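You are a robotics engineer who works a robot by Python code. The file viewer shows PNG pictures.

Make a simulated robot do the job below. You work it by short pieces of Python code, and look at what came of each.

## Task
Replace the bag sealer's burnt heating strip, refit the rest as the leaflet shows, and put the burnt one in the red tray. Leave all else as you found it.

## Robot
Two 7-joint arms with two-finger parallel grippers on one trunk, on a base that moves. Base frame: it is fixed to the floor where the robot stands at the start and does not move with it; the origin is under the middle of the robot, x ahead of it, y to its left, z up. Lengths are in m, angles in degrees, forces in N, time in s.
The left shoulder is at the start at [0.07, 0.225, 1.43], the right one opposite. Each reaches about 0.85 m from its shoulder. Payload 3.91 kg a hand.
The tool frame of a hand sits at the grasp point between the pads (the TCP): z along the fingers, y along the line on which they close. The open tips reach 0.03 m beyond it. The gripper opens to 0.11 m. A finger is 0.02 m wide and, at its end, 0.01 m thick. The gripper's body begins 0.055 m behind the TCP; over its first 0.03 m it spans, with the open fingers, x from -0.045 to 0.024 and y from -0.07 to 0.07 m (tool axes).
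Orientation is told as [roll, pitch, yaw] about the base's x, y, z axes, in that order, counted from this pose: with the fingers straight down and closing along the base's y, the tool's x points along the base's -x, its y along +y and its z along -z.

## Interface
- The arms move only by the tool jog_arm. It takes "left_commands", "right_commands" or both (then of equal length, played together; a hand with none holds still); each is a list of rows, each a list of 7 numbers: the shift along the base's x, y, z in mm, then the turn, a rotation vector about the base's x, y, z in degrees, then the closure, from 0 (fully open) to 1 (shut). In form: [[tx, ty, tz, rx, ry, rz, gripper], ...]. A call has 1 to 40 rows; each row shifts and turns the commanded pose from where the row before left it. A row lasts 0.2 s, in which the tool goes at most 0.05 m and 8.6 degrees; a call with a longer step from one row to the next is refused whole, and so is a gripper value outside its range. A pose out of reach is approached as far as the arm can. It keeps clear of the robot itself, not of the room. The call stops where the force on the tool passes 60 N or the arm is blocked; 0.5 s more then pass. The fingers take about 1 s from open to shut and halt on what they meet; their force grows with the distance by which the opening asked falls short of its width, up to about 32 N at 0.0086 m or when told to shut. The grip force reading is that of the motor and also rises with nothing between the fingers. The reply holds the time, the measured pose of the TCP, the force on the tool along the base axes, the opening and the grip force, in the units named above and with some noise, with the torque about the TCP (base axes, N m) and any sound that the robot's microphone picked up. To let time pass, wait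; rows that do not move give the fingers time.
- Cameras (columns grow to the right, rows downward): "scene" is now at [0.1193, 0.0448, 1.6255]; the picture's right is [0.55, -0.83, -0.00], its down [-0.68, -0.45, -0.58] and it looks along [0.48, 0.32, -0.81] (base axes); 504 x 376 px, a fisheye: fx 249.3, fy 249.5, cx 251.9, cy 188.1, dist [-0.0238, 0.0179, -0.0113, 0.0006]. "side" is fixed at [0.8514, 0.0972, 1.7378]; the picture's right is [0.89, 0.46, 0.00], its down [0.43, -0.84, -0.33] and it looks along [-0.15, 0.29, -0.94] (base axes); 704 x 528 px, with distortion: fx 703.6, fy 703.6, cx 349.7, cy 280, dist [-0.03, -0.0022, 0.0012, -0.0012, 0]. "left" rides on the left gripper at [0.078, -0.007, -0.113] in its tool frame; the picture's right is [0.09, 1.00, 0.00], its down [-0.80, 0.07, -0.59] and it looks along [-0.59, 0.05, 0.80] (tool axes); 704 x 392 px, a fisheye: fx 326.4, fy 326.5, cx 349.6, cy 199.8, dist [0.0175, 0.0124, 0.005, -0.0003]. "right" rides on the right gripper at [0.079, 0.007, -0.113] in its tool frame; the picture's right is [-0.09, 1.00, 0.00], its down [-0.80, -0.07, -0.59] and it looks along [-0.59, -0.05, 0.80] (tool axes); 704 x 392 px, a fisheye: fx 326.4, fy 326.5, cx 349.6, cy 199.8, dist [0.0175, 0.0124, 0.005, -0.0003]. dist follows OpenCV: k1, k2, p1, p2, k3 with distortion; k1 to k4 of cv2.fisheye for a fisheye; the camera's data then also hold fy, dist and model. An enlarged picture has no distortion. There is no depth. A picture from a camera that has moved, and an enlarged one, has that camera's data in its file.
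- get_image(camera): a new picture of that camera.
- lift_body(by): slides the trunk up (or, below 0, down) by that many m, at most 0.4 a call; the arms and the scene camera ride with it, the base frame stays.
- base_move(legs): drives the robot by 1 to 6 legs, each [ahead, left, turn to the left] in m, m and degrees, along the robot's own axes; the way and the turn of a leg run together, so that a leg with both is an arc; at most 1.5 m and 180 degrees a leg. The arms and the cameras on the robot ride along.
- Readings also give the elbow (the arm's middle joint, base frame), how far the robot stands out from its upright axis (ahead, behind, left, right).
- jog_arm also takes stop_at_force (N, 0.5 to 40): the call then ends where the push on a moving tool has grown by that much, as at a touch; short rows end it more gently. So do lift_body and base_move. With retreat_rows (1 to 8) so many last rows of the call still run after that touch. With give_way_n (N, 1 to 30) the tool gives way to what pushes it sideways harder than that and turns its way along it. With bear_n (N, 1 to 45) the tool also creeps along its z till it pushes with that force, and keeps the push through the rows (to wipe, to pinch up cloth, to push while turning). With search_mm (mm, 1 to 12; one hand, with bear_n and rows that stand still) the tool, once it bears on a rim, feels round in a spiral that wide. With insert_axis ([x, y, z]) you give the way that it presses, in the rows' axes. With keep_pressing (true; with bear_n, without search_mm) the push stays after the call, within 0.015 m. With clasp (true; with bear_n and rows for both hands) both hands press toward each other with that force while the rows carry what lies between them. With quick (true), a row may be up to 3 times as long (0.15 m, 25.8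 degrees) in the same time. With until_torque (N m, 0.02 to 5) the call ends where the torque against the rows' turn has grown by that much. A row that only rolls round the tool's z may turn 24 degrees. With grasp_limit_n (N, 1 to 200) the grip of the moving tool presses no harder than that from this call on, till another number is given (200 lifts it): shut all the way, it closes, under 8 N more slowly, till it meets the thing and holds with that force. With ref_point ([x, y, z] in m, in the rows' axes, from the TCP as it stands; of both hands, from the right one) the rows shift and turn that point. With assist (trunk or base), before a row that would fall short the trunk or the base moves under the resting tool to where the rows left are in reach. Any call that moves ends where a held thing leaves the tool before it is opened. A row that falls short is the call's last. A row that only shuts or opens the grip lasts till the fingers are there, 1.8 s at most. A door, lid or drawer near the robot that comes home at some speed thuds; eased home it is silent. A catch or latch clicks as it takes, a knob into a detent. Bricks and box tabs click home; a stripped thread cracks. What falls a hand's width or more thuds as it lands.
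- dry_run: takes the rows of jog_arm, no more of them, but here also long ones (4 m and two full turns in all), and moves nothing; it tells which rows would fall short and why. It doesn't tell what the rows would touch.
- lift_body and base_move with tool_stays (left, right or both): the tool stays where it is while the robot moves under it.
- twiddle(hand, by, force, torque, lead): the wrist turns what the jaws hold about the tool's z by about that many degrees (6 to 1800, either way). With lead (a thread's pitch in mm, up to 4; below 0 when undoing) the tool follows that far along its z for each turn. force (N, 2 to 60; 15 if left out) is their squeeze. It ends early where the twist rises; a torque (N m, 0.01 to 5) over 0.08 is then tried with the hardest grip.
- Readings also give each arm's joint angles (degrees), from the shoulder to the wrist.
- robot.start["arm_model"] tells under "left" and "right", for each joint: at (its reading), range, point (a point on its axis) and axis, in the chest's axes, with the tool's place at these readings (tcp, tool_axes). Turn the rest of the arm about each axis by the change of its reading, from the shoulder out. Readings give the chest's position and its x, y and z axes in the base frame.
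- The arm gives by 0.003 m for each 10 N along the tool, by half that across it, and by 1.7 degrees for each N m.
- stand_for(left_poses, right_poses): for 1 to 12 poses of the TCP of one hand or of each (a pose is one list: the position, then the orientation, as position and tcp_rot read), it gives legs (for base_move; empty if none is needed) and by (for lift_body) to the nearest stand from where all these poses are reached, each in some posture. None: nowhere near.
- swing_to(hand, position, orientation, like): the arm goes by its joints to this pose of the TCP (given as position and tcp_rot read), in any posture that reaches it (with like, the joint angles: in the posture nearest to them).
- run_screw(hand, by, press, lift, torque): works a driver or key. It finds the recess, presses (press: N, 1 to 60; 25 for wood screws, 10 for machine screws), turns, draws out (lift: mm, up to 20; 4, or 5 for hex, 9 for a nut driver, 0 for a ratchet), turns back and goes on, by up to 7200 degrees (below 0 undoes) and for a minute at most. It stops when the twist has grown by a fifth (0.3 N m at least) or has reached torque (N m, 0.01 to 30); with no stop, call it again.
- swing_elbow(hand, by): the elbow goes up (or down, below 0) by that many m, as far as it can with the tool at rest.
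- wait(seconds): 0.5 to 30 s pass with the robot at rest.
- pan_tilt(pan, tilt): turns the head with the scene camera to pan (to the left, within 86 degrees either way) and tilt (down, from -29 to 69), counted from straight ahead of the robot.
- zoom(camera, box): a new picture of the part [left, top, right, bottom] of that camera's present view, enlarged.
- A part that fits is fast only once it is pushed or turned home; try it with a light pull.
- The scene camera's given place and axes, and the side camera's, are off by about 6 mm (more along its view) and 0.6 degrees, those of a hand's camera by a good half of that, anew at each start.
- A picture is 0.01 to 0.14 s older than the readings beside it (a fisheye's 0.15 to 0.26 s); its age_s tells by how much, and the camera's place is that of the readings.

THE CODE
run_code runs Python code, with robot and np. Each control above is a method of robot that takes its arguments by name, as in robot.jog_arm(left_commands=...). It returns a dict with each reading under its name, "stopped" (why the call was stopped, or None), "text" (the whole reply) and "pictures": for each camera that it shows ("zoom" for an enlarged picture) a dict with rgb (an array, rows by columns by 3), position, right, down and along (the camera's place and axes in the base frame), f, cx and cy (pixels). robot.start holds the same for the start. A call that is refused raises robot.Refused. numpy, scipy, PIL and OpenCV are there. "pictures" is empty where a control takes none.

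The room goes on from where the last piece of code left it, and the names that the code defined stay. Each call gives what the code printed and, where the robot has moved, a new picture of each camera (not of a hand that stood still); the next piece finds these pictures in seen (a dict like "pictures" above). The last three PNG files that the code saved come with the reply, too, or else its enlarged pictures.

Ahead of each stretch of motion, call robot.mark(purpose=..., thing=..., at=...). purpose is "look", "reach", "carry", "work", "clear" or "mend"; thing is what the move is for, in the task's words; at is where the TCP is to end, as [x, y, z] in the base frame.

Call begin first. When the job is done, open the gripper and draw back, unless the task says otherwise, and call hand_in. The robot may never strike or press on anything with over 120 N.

Request:
begin()

```text
The code runs in /workdir/runs/start0.
time: 0.0
left_position: [0.4506, 0.4162, 1.0073]
left_tcp_rot: [0.0, 0.1, 0.0]
left_force: [-0.3, -0.4, -0.3]
left_moment: [0.01, 0.01, 0.0]
left_grip_width: 0.1102
left_gripper_force: 0.1
left_joint angles: [7.6, 5.7, 23.2, 93.8, 10.1, -103.1, -33.5]
left_elbow: [0.1268, 0.261, 1.1372]
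right_position: [0.4433, 0.0189, 1.0747]
right_tcp_rot: [-0.1, 0.1, 0.0]
right_force: [-0.4, 0.4, 0.2]
right_moment: [-0.01, 0.0, -0.01]
right_grip_width: 0.1098
right_gripper_force: 0.1
right_joint angles: [15.5, -5.9, -36.8, 96.3, 12.1, -112.5, 25.8]
right_elbow: [0.1653, -0.1847, 1.1501]
trunk travel left (down, up): [-0.925, 0.015]
robot x, y, heading: [-0.0004, -0.0026, -0.2]
stands out: [0.503, 0.265, 0.487, 0.283]
chest position: [0.0047, 0.0015, 1.4288]
chest axes: [[1.0, 0.0, -0.0033], [0.0, 1.0, -0.0014], [0.0033, 0.0014, 1.0]]
head pan, tilt: [33.6, 54.2]
at 0 s; pictures: scene, right, left, side
```

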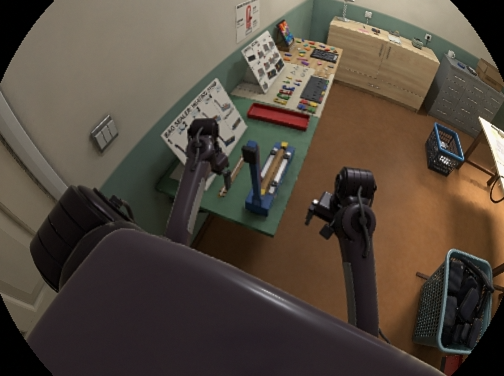

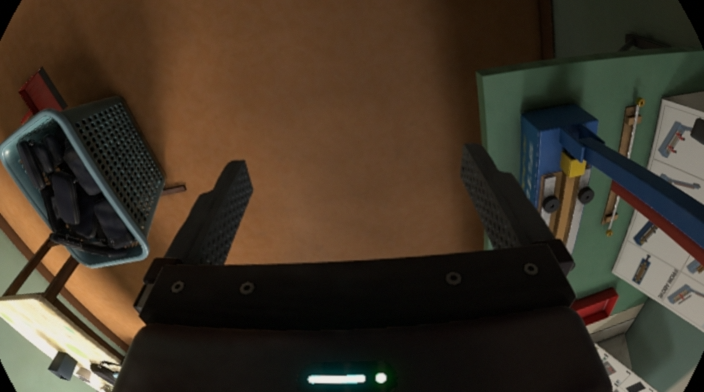

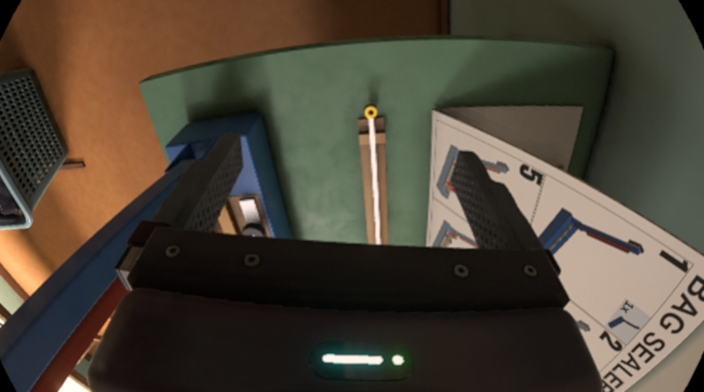

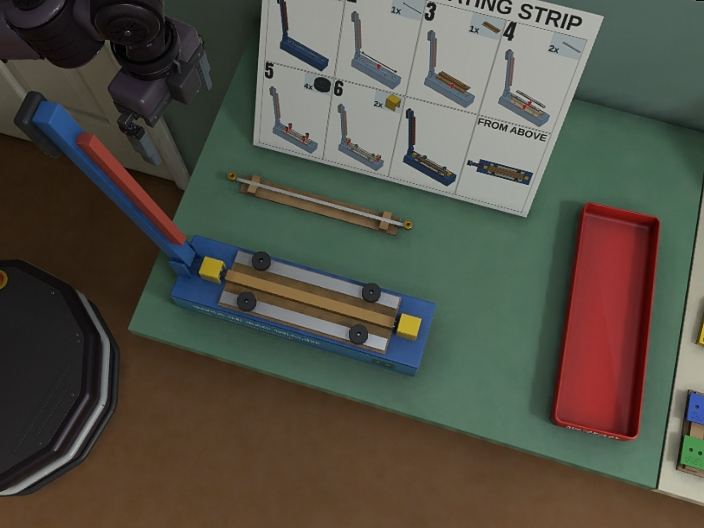

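```python
from PIL import Image
def save(p,name):
    Image.fromarray(p['rgb']).save(name)
r=robot.zoom(camera='side',box=[240,0,620,230]); save(r['pictures']['zoom'],'a.png')
print({k:v for k,v in r['pictures']['zoom'].items() if k!='rgb'}, r['pictures']['zoom']['rgb'].shape)
r=robot.zoom(camera='side',box=[150,160,450,385]); save(r['pictures']['zoom'],'b.png')
r=robot.zoom(camera='scene',box=[150,70,320,230]); save(r['pictures']['zoom'],'c.png')
print(robot.start.keys())
print(robot.start['arm_model'])
```

```text
{'position': array([0.8514, 0.0972, 1.7378]), 'right': array([0.8896, 0.4568, 0.    ]), 'down': array([ 0.4313, -0.84  , -0.3291]), 'along': array([-0.1503,  0.2928, -0.9443]), 'f': 1290.1, 'cx': 202.0, 'cy': 521.7, 'age_s': 0.106} (525, 704, 3)
dict_keys(['stopped', 'text', 'time', 'left_position', 'left_tcp_rot', 'left_force', 'left_moment', 'left_grip_width', 'left_gripper_force', 'left_joint angles', 'left_elbow', 'right_position', 'right_tcp_rot', 'right_force', 'right_moment', 'right_grip_width', 'right_gripper_force', 'right_joint angles', 'right_elbow', 'trunk travel left (down, up)', 'robot x, y, heading', 'stands out', 'chest position', 'chest axes', 'head pan, tilt', 'pictures', 'arm_model'])
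{'left': {'at': [7.61, 5.75, 23.17, 93.78, 10.06, -103.1, -33.51], 'range': [[-66.0, 170.0], [-23.0, 147.0], [-147.0, 147.0], [2.0, 144.0], [-84.0, 84.0], [-115.0, 115.0], [-172.0, 172.0]], 'point': [[0.0653, 0.153, 0.0006], [0.0653, 0.223, 0.0007], [0.0775, 0.2321, -0.088], [0.1239, 0.2612, -0.2917], [0.3828, 0.3731, -0.2459], [0.4436, 0.4134, -0.2285], [0.4439, 0.4136, -0.2835]], 'axis': [[0.0, -1.0, -0.0014], [0.9908, -0.0002, 0.1357], [-0.135, -0.1016, 0.9856], [0.4023, -0.9147, -0.0392], [-0.1944, -0.1271, 0.9727], [0.5523, -0.8336, 0.0014], [-0.0055, -0.002, 1.0]], 'slides': [False, False, False, False, False, False, False], 'tcp': [0.4446, 0.4138, -0.4185], 'tool_axes': [[-1.0, -0.0002, -0.0055], [-0.0002, 1.0, 0.002], [0.0055, 0.002, -1.0]]}, 'right': {'at': [15.45, -5.88, -36.85, 96.29, 12.05, -112.48, 25.85], 'range': [[-66.0, 170.0], [-23.0, 147.0], [-147.0, 147.0], [2.0, 144.0], [-84.0, 84.0], [-115.0, 115.0], [-172.0, 172.0]], 'point': [[0.0653, -0.157, 0.0002], [0.0653, -0.227, 0.0001], [0.0894, -0.2177, -0.0861], [0.1608, -0.184, -0.2817], [0.3731, -0.015, -0.1921], [0.4353, 0.0152, -0.163], [0.4356, 0.0153, -0.218]], 'axis': [[0.0, -1.0, -0.0014], [-0.963, 0.0004, -0.2696], [0.2682, 0.1038, -0.9578], [0.5996, -0.7961, 0.0816], [0.3492, 0.1686, -0.9218], [0.436, -0.8999, 0.0006], [0.0055, 0.002, -1.0]], 'slides': [False, False, False, False, False, False, False], 'tcp': [0.4363, 0.0156, -0.353], 'tool_axes': [[-1.0, -0.0001, -0.0055], [-0.0001, 1.0, 0.002], [0.0055, 0.002, -1.0]]}}
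at 0 s; pictures: a.png, b.png, c.png
```

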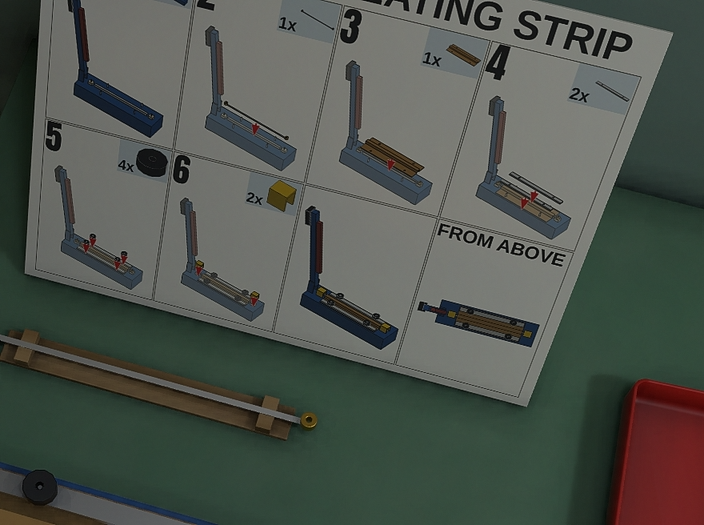

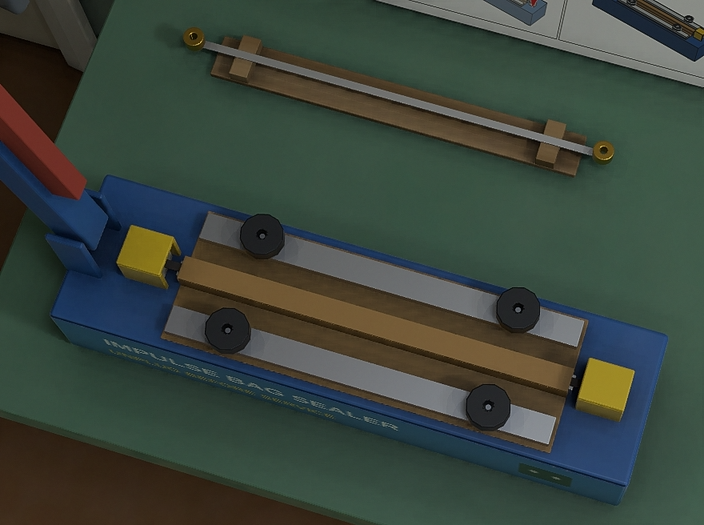

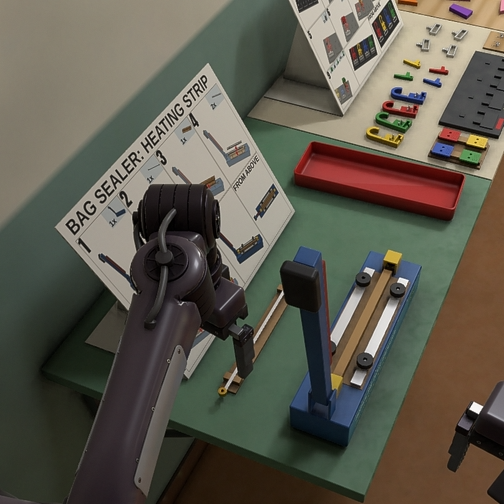

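```python
def zm(cam,box,name=None,gain=1.0,up=1):
    r=robot.zoom(camera=cam,box=list(box)); p=r['pictures']['zoom']
    if name:
        a=np.clip(p['rgb'].astype(float)*gain,0,255).astype('uint8')
        im=Image.fromarray(a)
        if up!=1: im=im.resize((int(im.width*up),int(im.height*up)),Image.LANCZOS)
        im.save(name)
    return p
def mosaic(ps,name,gain=1.0,cols=2):
    h=max(p['rgb'].shape[0] for p in ps); w=max(p['rgb'].shape[1] for p in ps)
    rows=(len(ps)+cols-1)//cols
    M=np.zeros((rows*h,cols*w,3),'uint8')
    for i,p in enumerate(ps):
        a=np.clip(p['rgb'].astype(float)*gain,0,255).astype('uint8')
        M[(i//cols)*h:(i//cols)*h+a.shape[0],(i%cols)*w:(i%cols)*w+a.shape[1]]=a
    Image.fromarray(M).save(name)
mosaic([zm('side',b) for b in [(250,0,360,82),(330,5,440,95),(400,15,510,115),(480,35,590,135)]],'a.png',1.7)
mosaic([zm('side',b) for b in [(245,70,365,160),(315,85,435,175),(380,100,500,190),(445,120,565,210)]],'b.png',1.7)
```

```text
at 0 s; pictures: a.png, b.png
```

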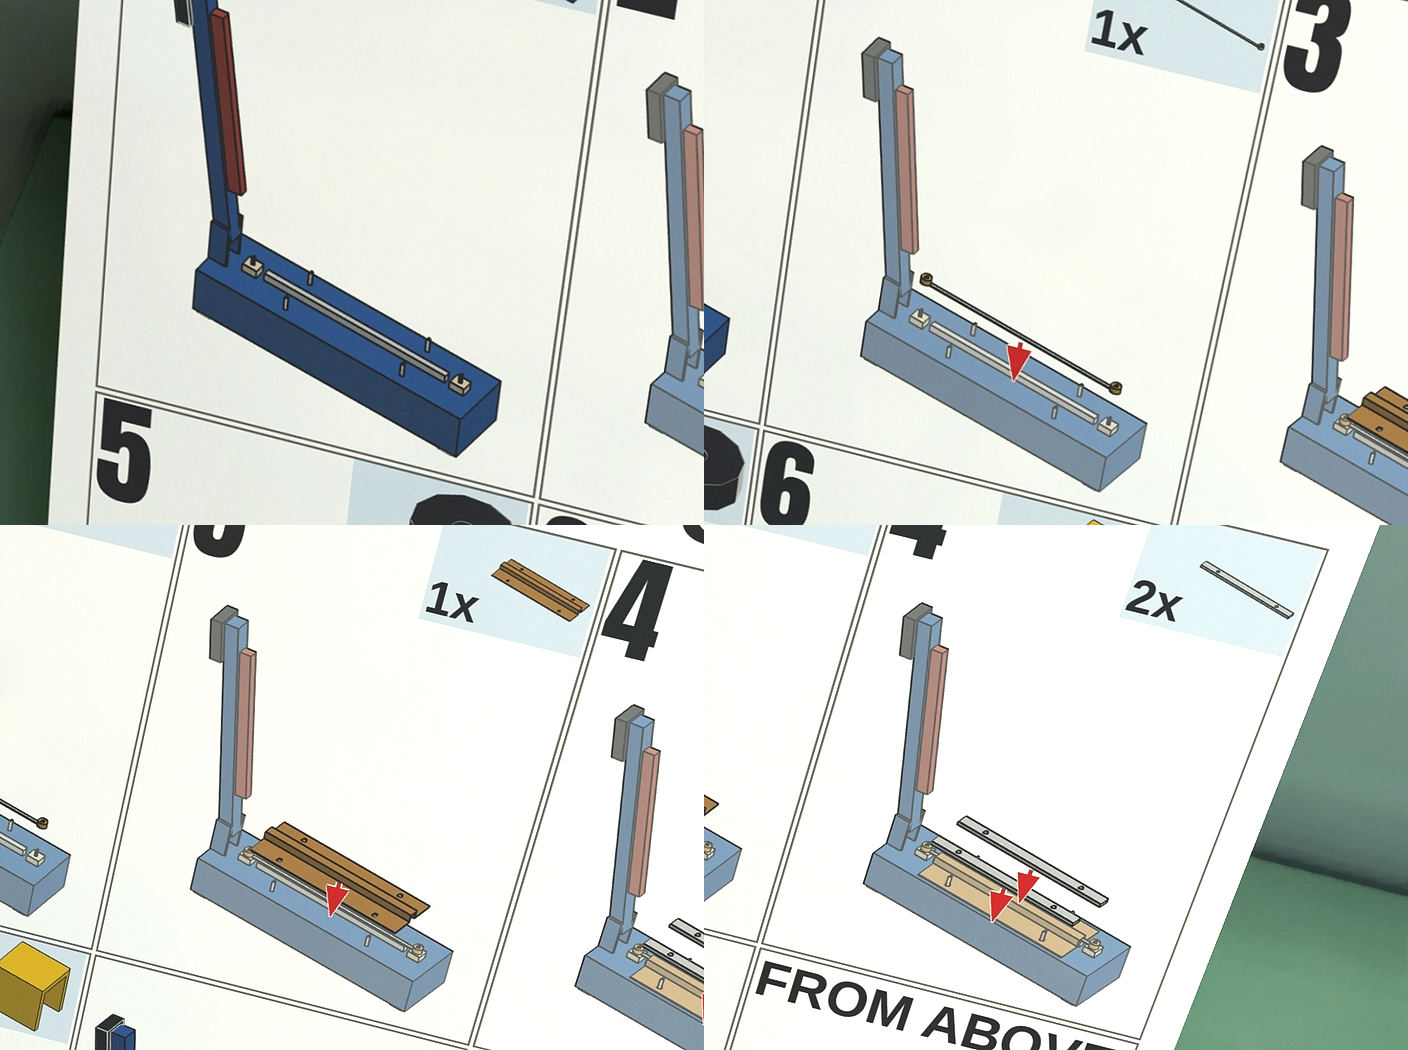

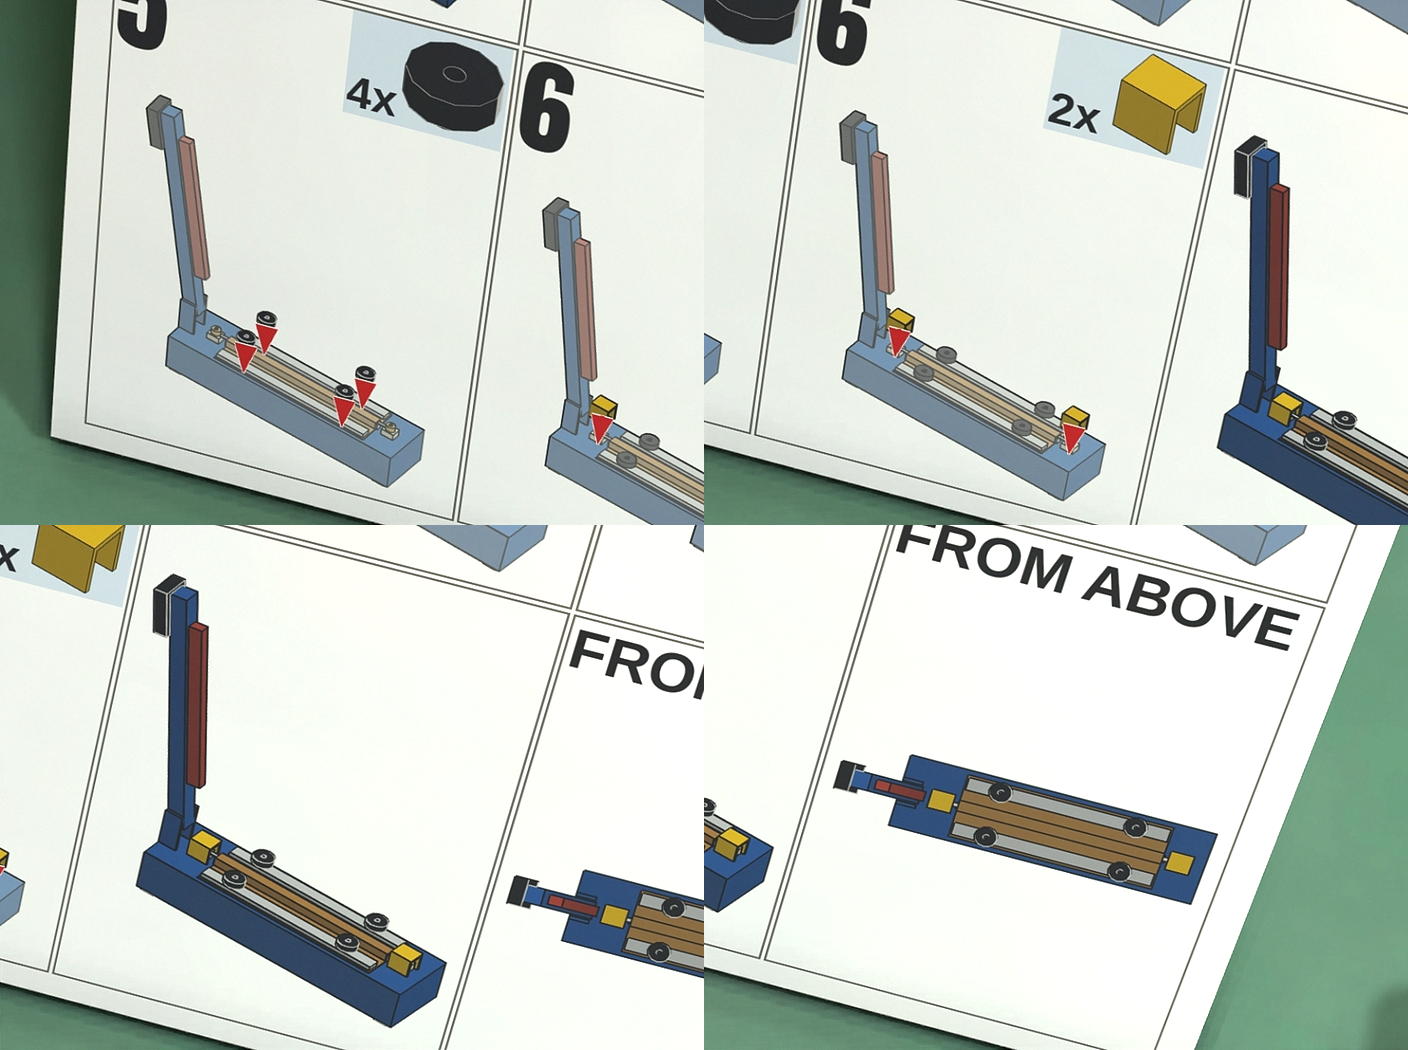

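```python
Z={}
Z['s1']=zm('side',(180,235,297,323),'a.png',1.7,2)
Z['s2']=zm('side',(325,275,442,363),'b.png',1.7,2)
Z['s3']=zm('side',(215,150,332,238)); Z['s4']=zm('side',(315,175,432,263))
mosaic([Z['s3'],Z['s4']],'c.png',1.7)
for k in Z: print(k,{a:b for a,b in Z[k].items() if a!='rgb'})
```

```text
s1 {'position': array([0.8514, 0.0972, 1.7378]), 'right': array([0.8896, 0.4568, 0.    ]), 'down': array([ 0.4313, -0.84  , -0.3291]), 'along': array([-0.1503,  0.2928, -0.9443]), 'f': 4188.6, 'cx': 1014.4, 'cy': 268.5, 'age_s': 0.106}
s2 {'position': array([0.8514, 0.0972, 1.7378]), 'right': array([0.8896, 0.4568, 0.    ]), 'down': array([ 0.4313, -0.84  , -0.3291]), 'along': array([-0.1503,  0.2928, -0.9443]), 'f': 4192.7, 'cx': 150.2, 'cy': 29.9, 'age_s': 0.106}
s3 {'position': array([0.8514, 0.0972, 1.7378]), 'right': array([0.8896, 0.4568, 0.    ]), 'down': array([ 0.4313, -0.84  , -0.3291]), 'along': array([-0.1503,  0.2928, -0.9443]), 'f': 4180.4, 'cx': 805.3, 'cy': 774.2, 'age_s': 0.106}
s4 {'position': array([0.8514, 0.0972, 1.7378]), 'right': array([0.8896, 0.4568, 0.    ]), 'down': array([ 0.4313, -0.84  , -0.3291]), 'along': array([-0.1503,  0.2928, -0.9443]), 'f': 4184.5, 'cx': 209.7, 'cy': 625.8, 'age_s': 0.106}
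at 0 s; pictures: a.png, b.png, c.png
```

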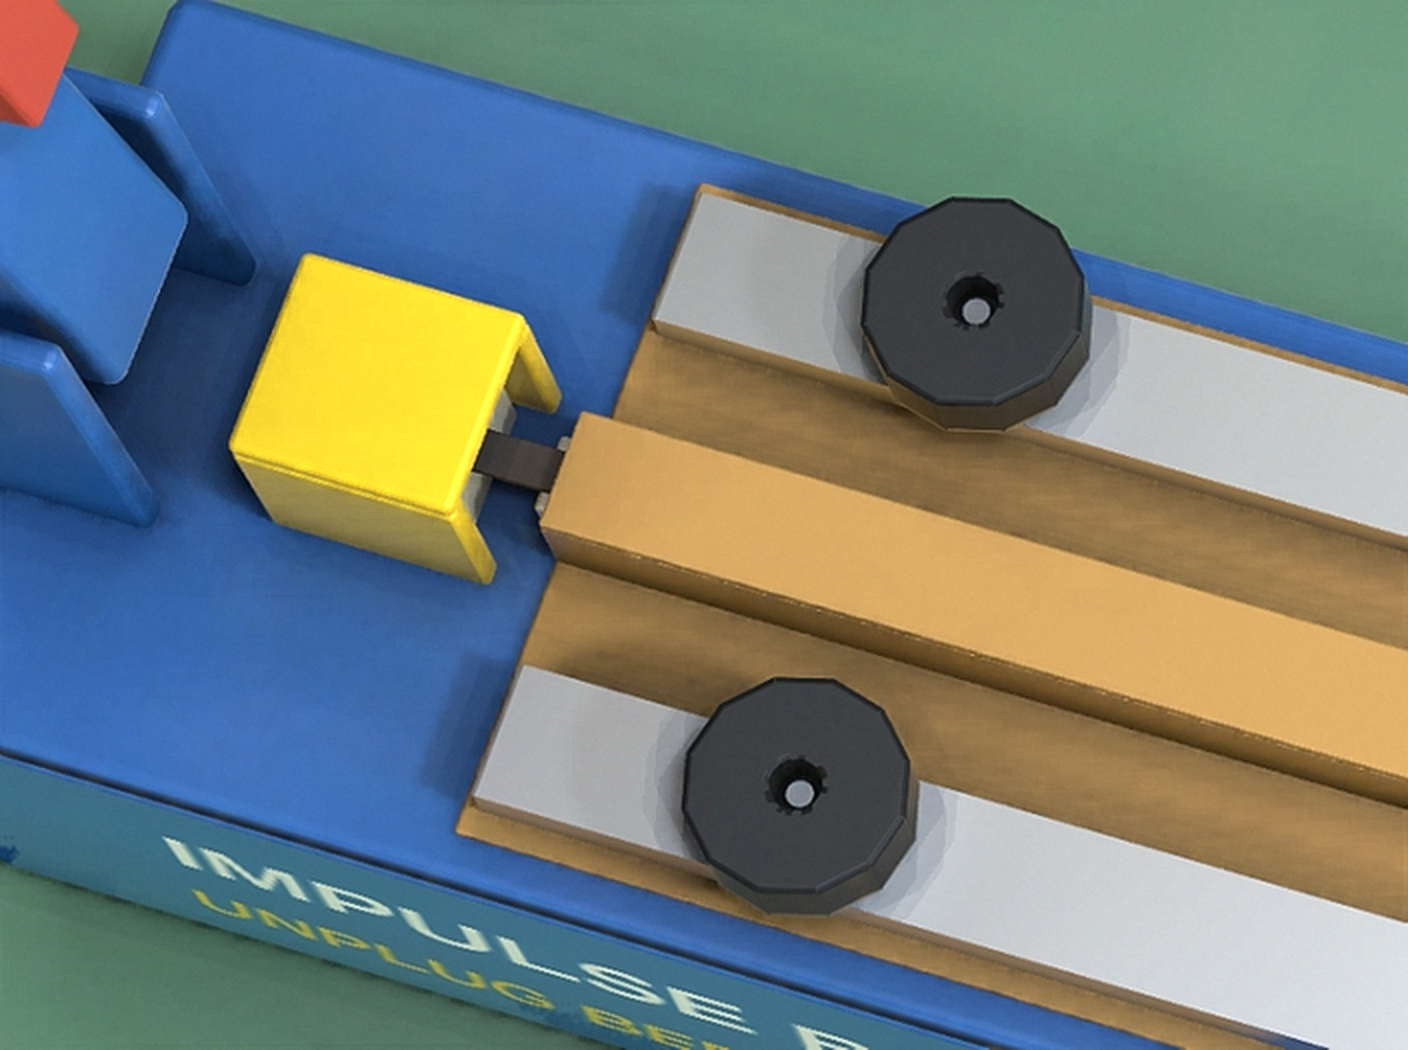

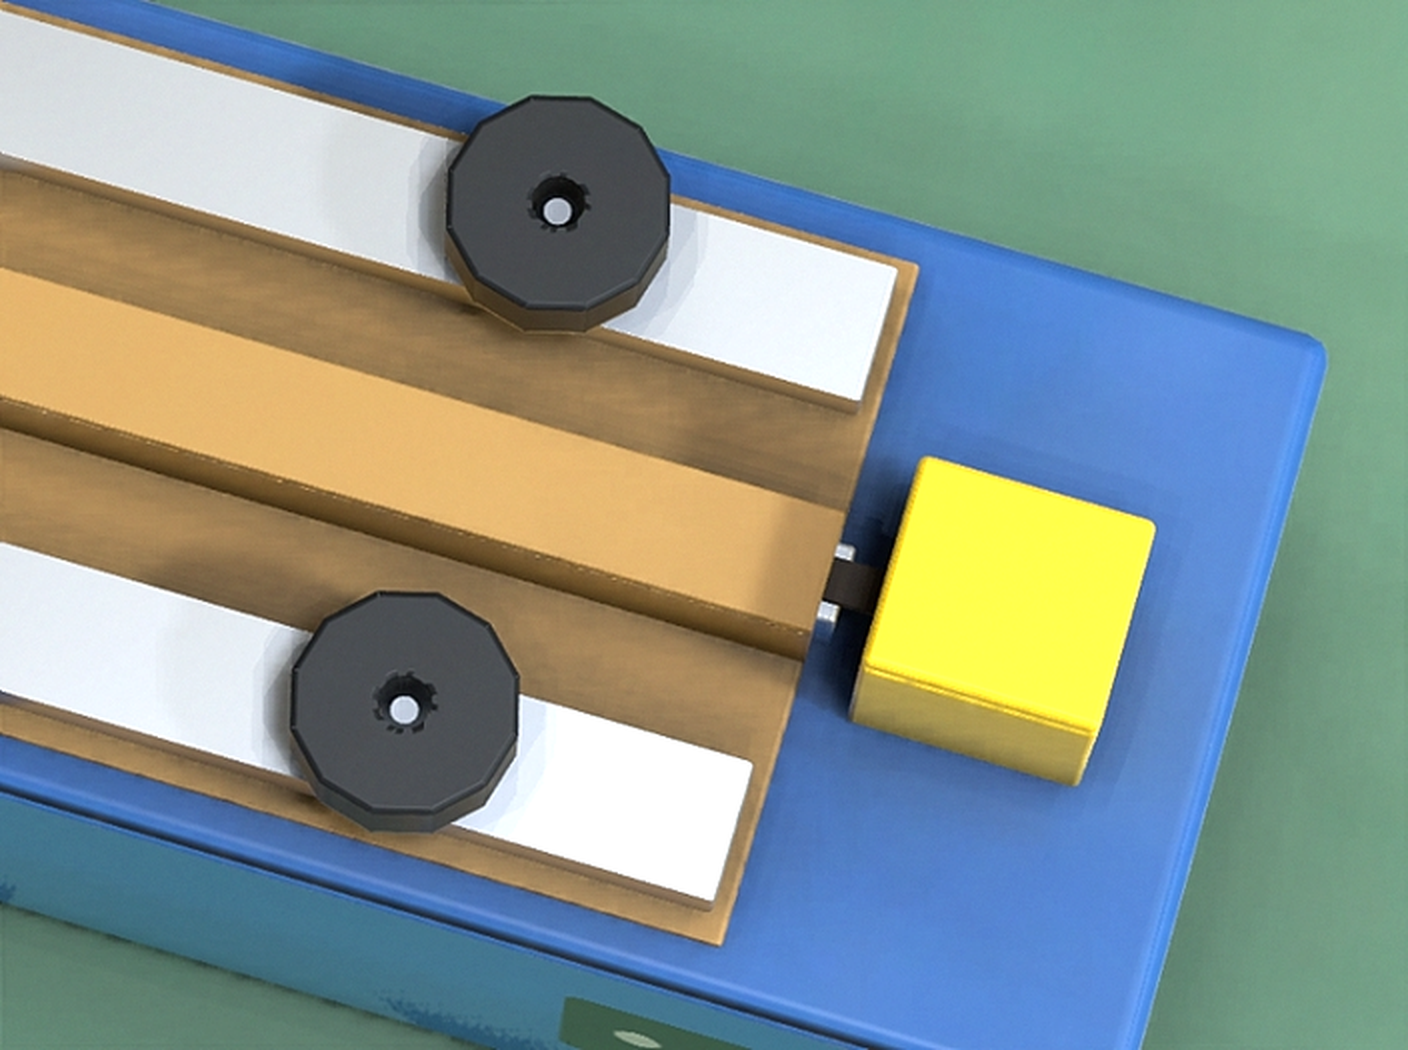

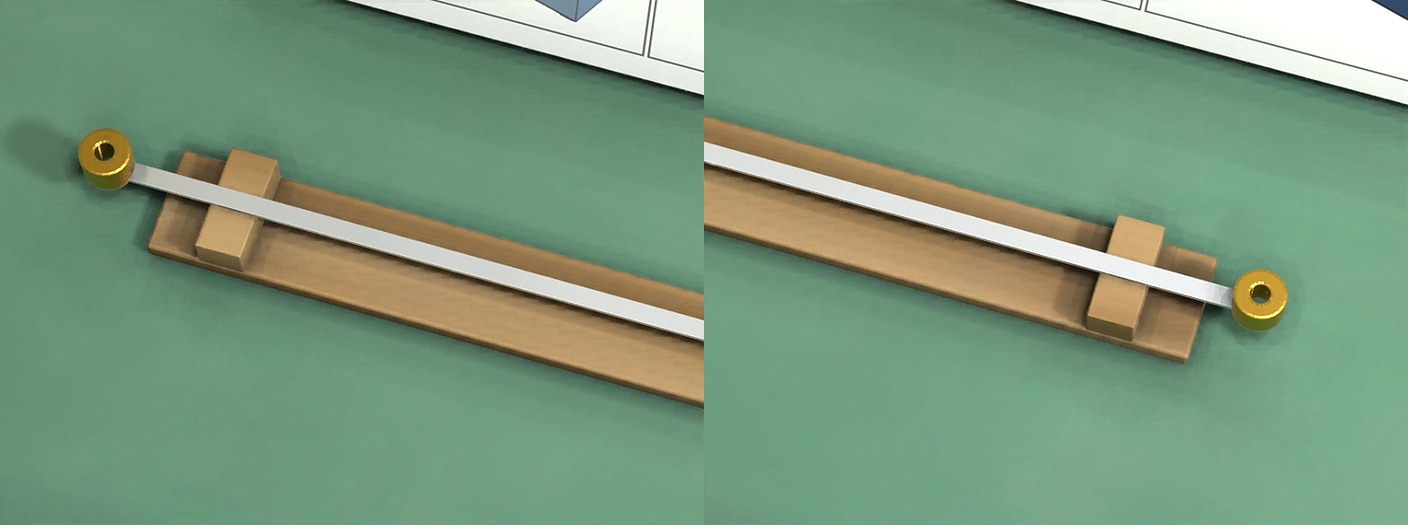

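```python
Z['c1']=zm('scene',(235,135,305,222),'a.png',1.3,2)
Z['r1']=zm('right',(505,85,665,245),'b.png',1.8,2)
Z['s5']=zm('side',(165,265,440,400),'c.png',1.8,2)
for k in ['c1','r1']: print(k,{a:b for a,b in Z[k].items() if a!='rgb'},Z[k]['rgb'].shape)
```

```text
c1 {'position': array([0.1193, 0.0448, 1.6255]), 'right': array([ 5.531e-01, -8.331e-01, -6.000e-04]), 'down': array([-0.678 , -0.4497, -0.5815]), 'along': array([ 0.4842,  0.322 , -0.8136]), 'f': 1404.5, 'cx': 145.6, 'cy': 308.4, 'age_s': 0.16} (504, 504, 3)
r1 {'position': array([0.3643, 0.0267, 1.1877]), 'right': array([ 8.88e-02,  9.96e-01, -7.00e-04]), 'down': array([ 0.8018, -0.0712,  0.5933]), 'along': array([ 0.5909, -0.0533, -0.805 ]), 'f': 756.1, 'cx': -389.3, 'cy': 476.0, 'age_s': 0.227} (704, 704, 3)
at 0 s; pictures: a.png, b.png, c.png
```

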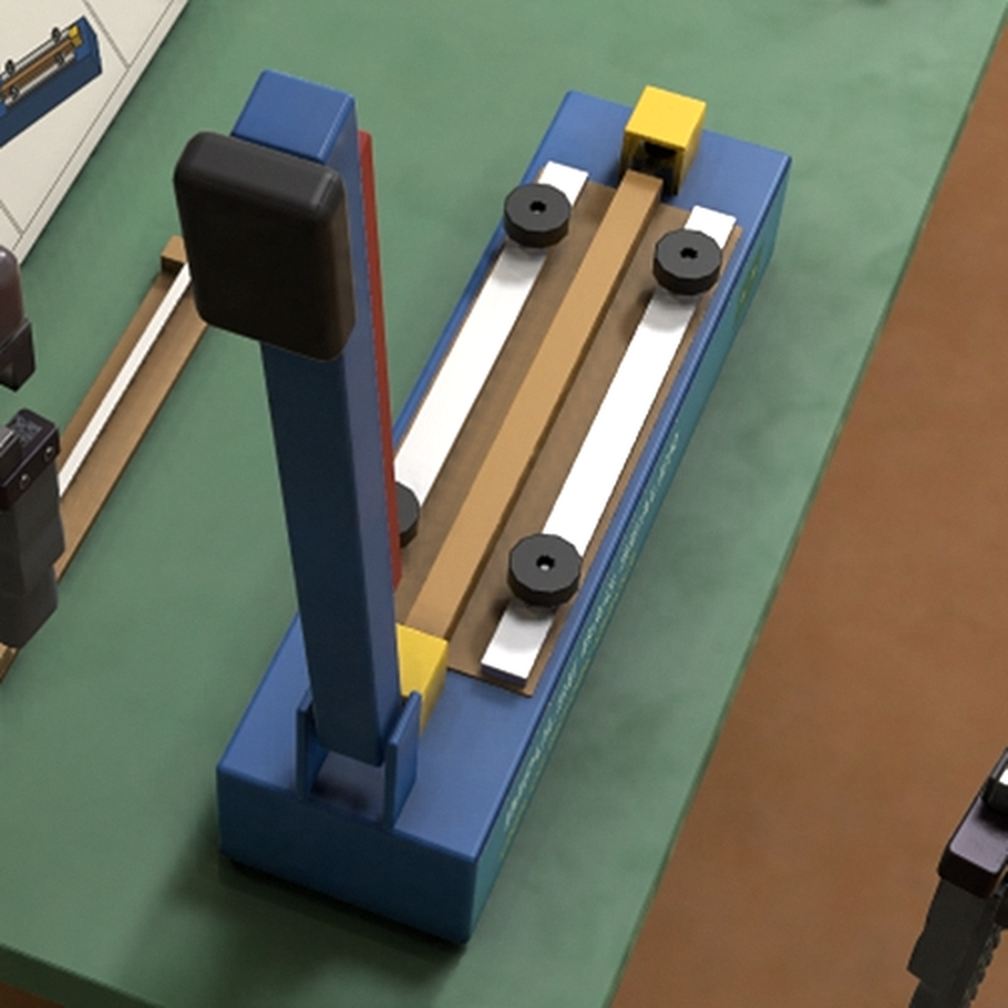

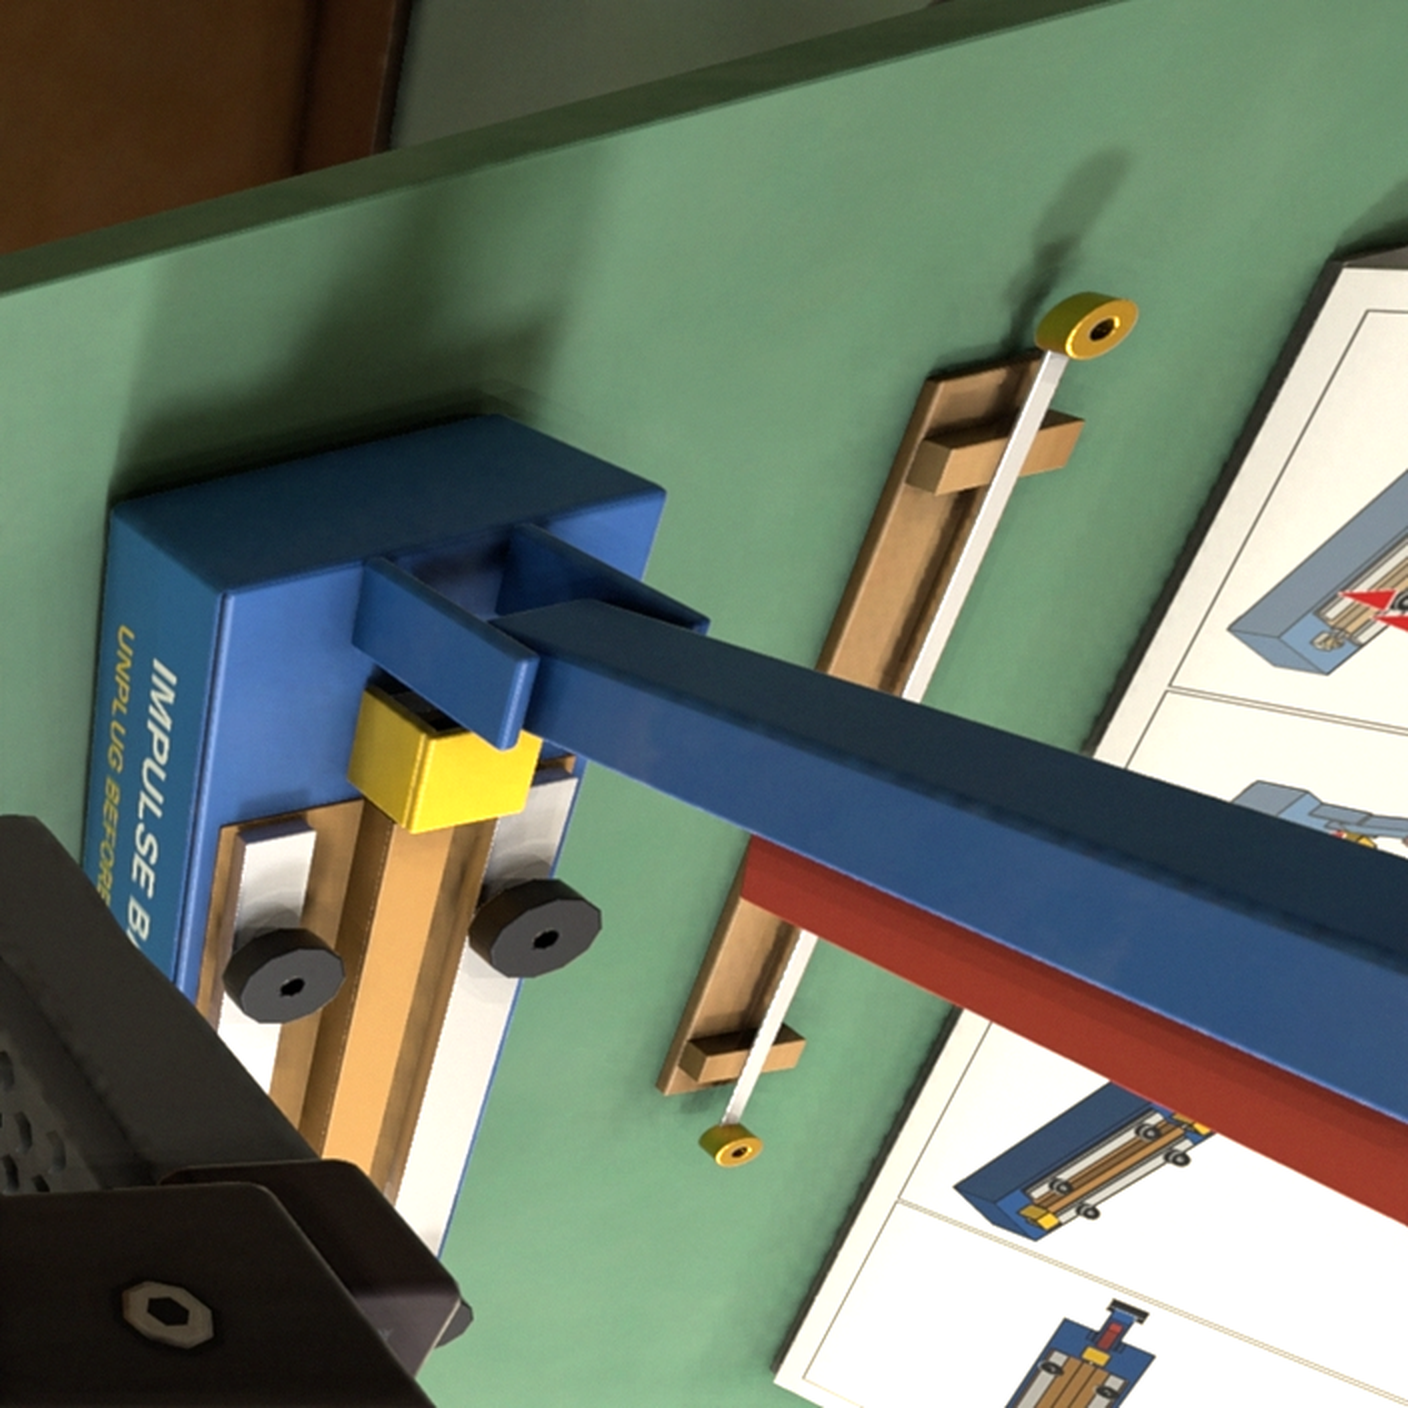

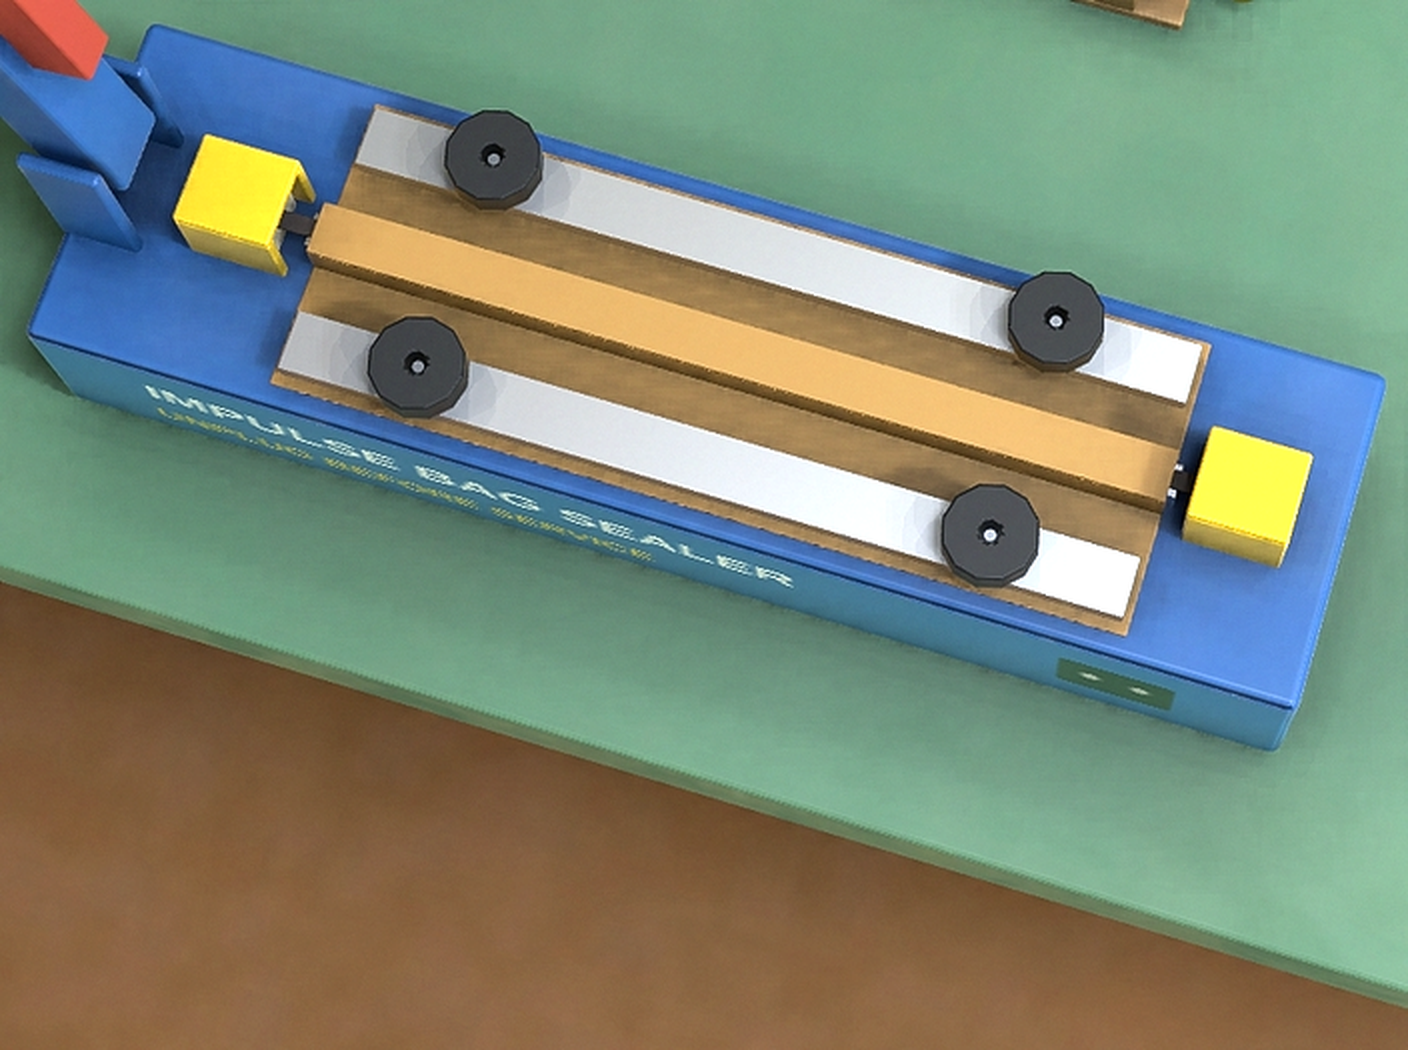

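```python
from scipy.spatial.transform import Rotation as Rot
from scipy.optimize import least_squares
np.set_printoptions(precision=4,suppress=True,linewidth=160)
def ray(p,u,v,up=1):
    u=(u+0.5)/up-0.5; v=(v+0.5)/up-0.5
    d=np.array(p['along'])+(u-p['cx'])/p['f']*np.array(p['right'])+(v-p['cy'])/p['f']*np.array(p['down'])
    return np.array(p['position'],float),d/np.linalg.norm(d)
def tri(rays):
    A=np.zeros((3,3));b=np.zeros(3)
    for o,d in rays:
        P=np.eye(3)-np.outer(d,d);A+=P;b+=P@o
    x=np.linalg.solve(A,b)
    return x,[round(1000*np.linalg.norm(np.cross(x-o,d)),1) for o,d in rays]
def onz(r,z):
    o,d=r; return o+d*(z-o[2])/d[2]
Z['l1']=zm('left',(300,85,450,235),'a.png',1.3,2)
obs={
 'nutFL':[('s1',973,298,2),('r1',545,938,2)],
 'nutNL':[('s1',796,783,2),('r1',291,986,2),('c1',545,562,2)],
 'nutFR':[('s2',558,201,2),('c1',537,206,2)],
 'nutNR':[('s2',405,700,2),('c1',688,254,2)],
 'eyeL':[('s3',105,151,1),('r1',1102,329,2)],
 'eyeR':[('s4',1261-704,291,1),('r1',738,1153,2)],
 'baseTopNL':[('s5',30,333,2),('r1',222,593,2),('c1',478,856,2)],
 'baseTopFL':[('s5',155,25,2),('r1',665,490,2),('c1',219,768,2)],
 'baseTopFR':[('s5',1386,378,2),('c1',569,92,2)],
 'baseTopNR':[('s5',1296,706,2),('c1',791,156,2)],
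 'baseBotNL':[('s5',72,395,2),('r1',112,510,2),('c1',468,943,2)],
 'capR_FR':[('s2',1157,521,2),('c1',648,86,2)],
 'capR_NR':[('s2',1093,729,2),('c1',705,99,2)],
 'capL_NR':[('s1',455,514,2),('c1',447,641,2),('r1',414,833,2)],
 'covNL':[('s1',457,832,2),('c1',530,697,2),('r1',221,826,2)],
}
P0={}
for k,o in obs.items():
    x,e=tri([ray(Z[a],u,v,up) for a,u,v,up in o]); P0[k]=x; print(k,x,e)
```

```text
nutFL [0.6047 0.329  0.8918] [np.float64(3.2), np.float64(3.2)]
nutNL [0.6158 0.2743 0.8933] [np.float64(2.3), np.float64(4.9), np.float64(4.3)]
nutFR [0.7489 0.3573 0.8992] [np.float64(1.6), np.float64(1.6)]
nutNR [0.7591 0.3018 0.8983] [np.float64(1.6), np.float64(1.6)]
eyeL [0.4874 0.439  0.8345] [np.float64(3.5), np.float64(3.5)]
eyeR [0.7446 0.4847 0.8357] [np.float64(3.9), np.float64(3.9)]
baseTopNL [0.5194 0.2402 0.8728] [np.float64(2.4), np.float64(5.5), np.float64(4.9)]
baseTopFL [0.5033 0.327  0.8716] [np.float64(2.6), np.float64(4.4), np.float64(3.4)]
baseTopFR [0.8269 0.3877 0.8758] [np.float64(1.4), np.float64(1.4)]
baseTopNR [0.8426 0.3016 0.8766] [np.float64(1.4), np.float64(1.4)]
baseBotNL [0.5183 0.2394 0.8216] [np.float64(1.9), np.float64(4.9), np.float64(4.3)]
capR_FR [0.8202 0.353  0.9027] [np.float64(1.3), np.float64(1.3)]
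capR_NR [0.8237 0.3305 0.9047] [np.float64(2.3), np.float64(2.3)]
capL_NR [0.5694 0.2833 0.8973] [np.float64(1.9), np.float64(3.8), np.float64(4.1)]
covNL [0.5802 0.2571 0.8733] [np.float64(2.0), np.float64(4.2), np.float64(4.7)]
at 0 s; pictures: a.png
```

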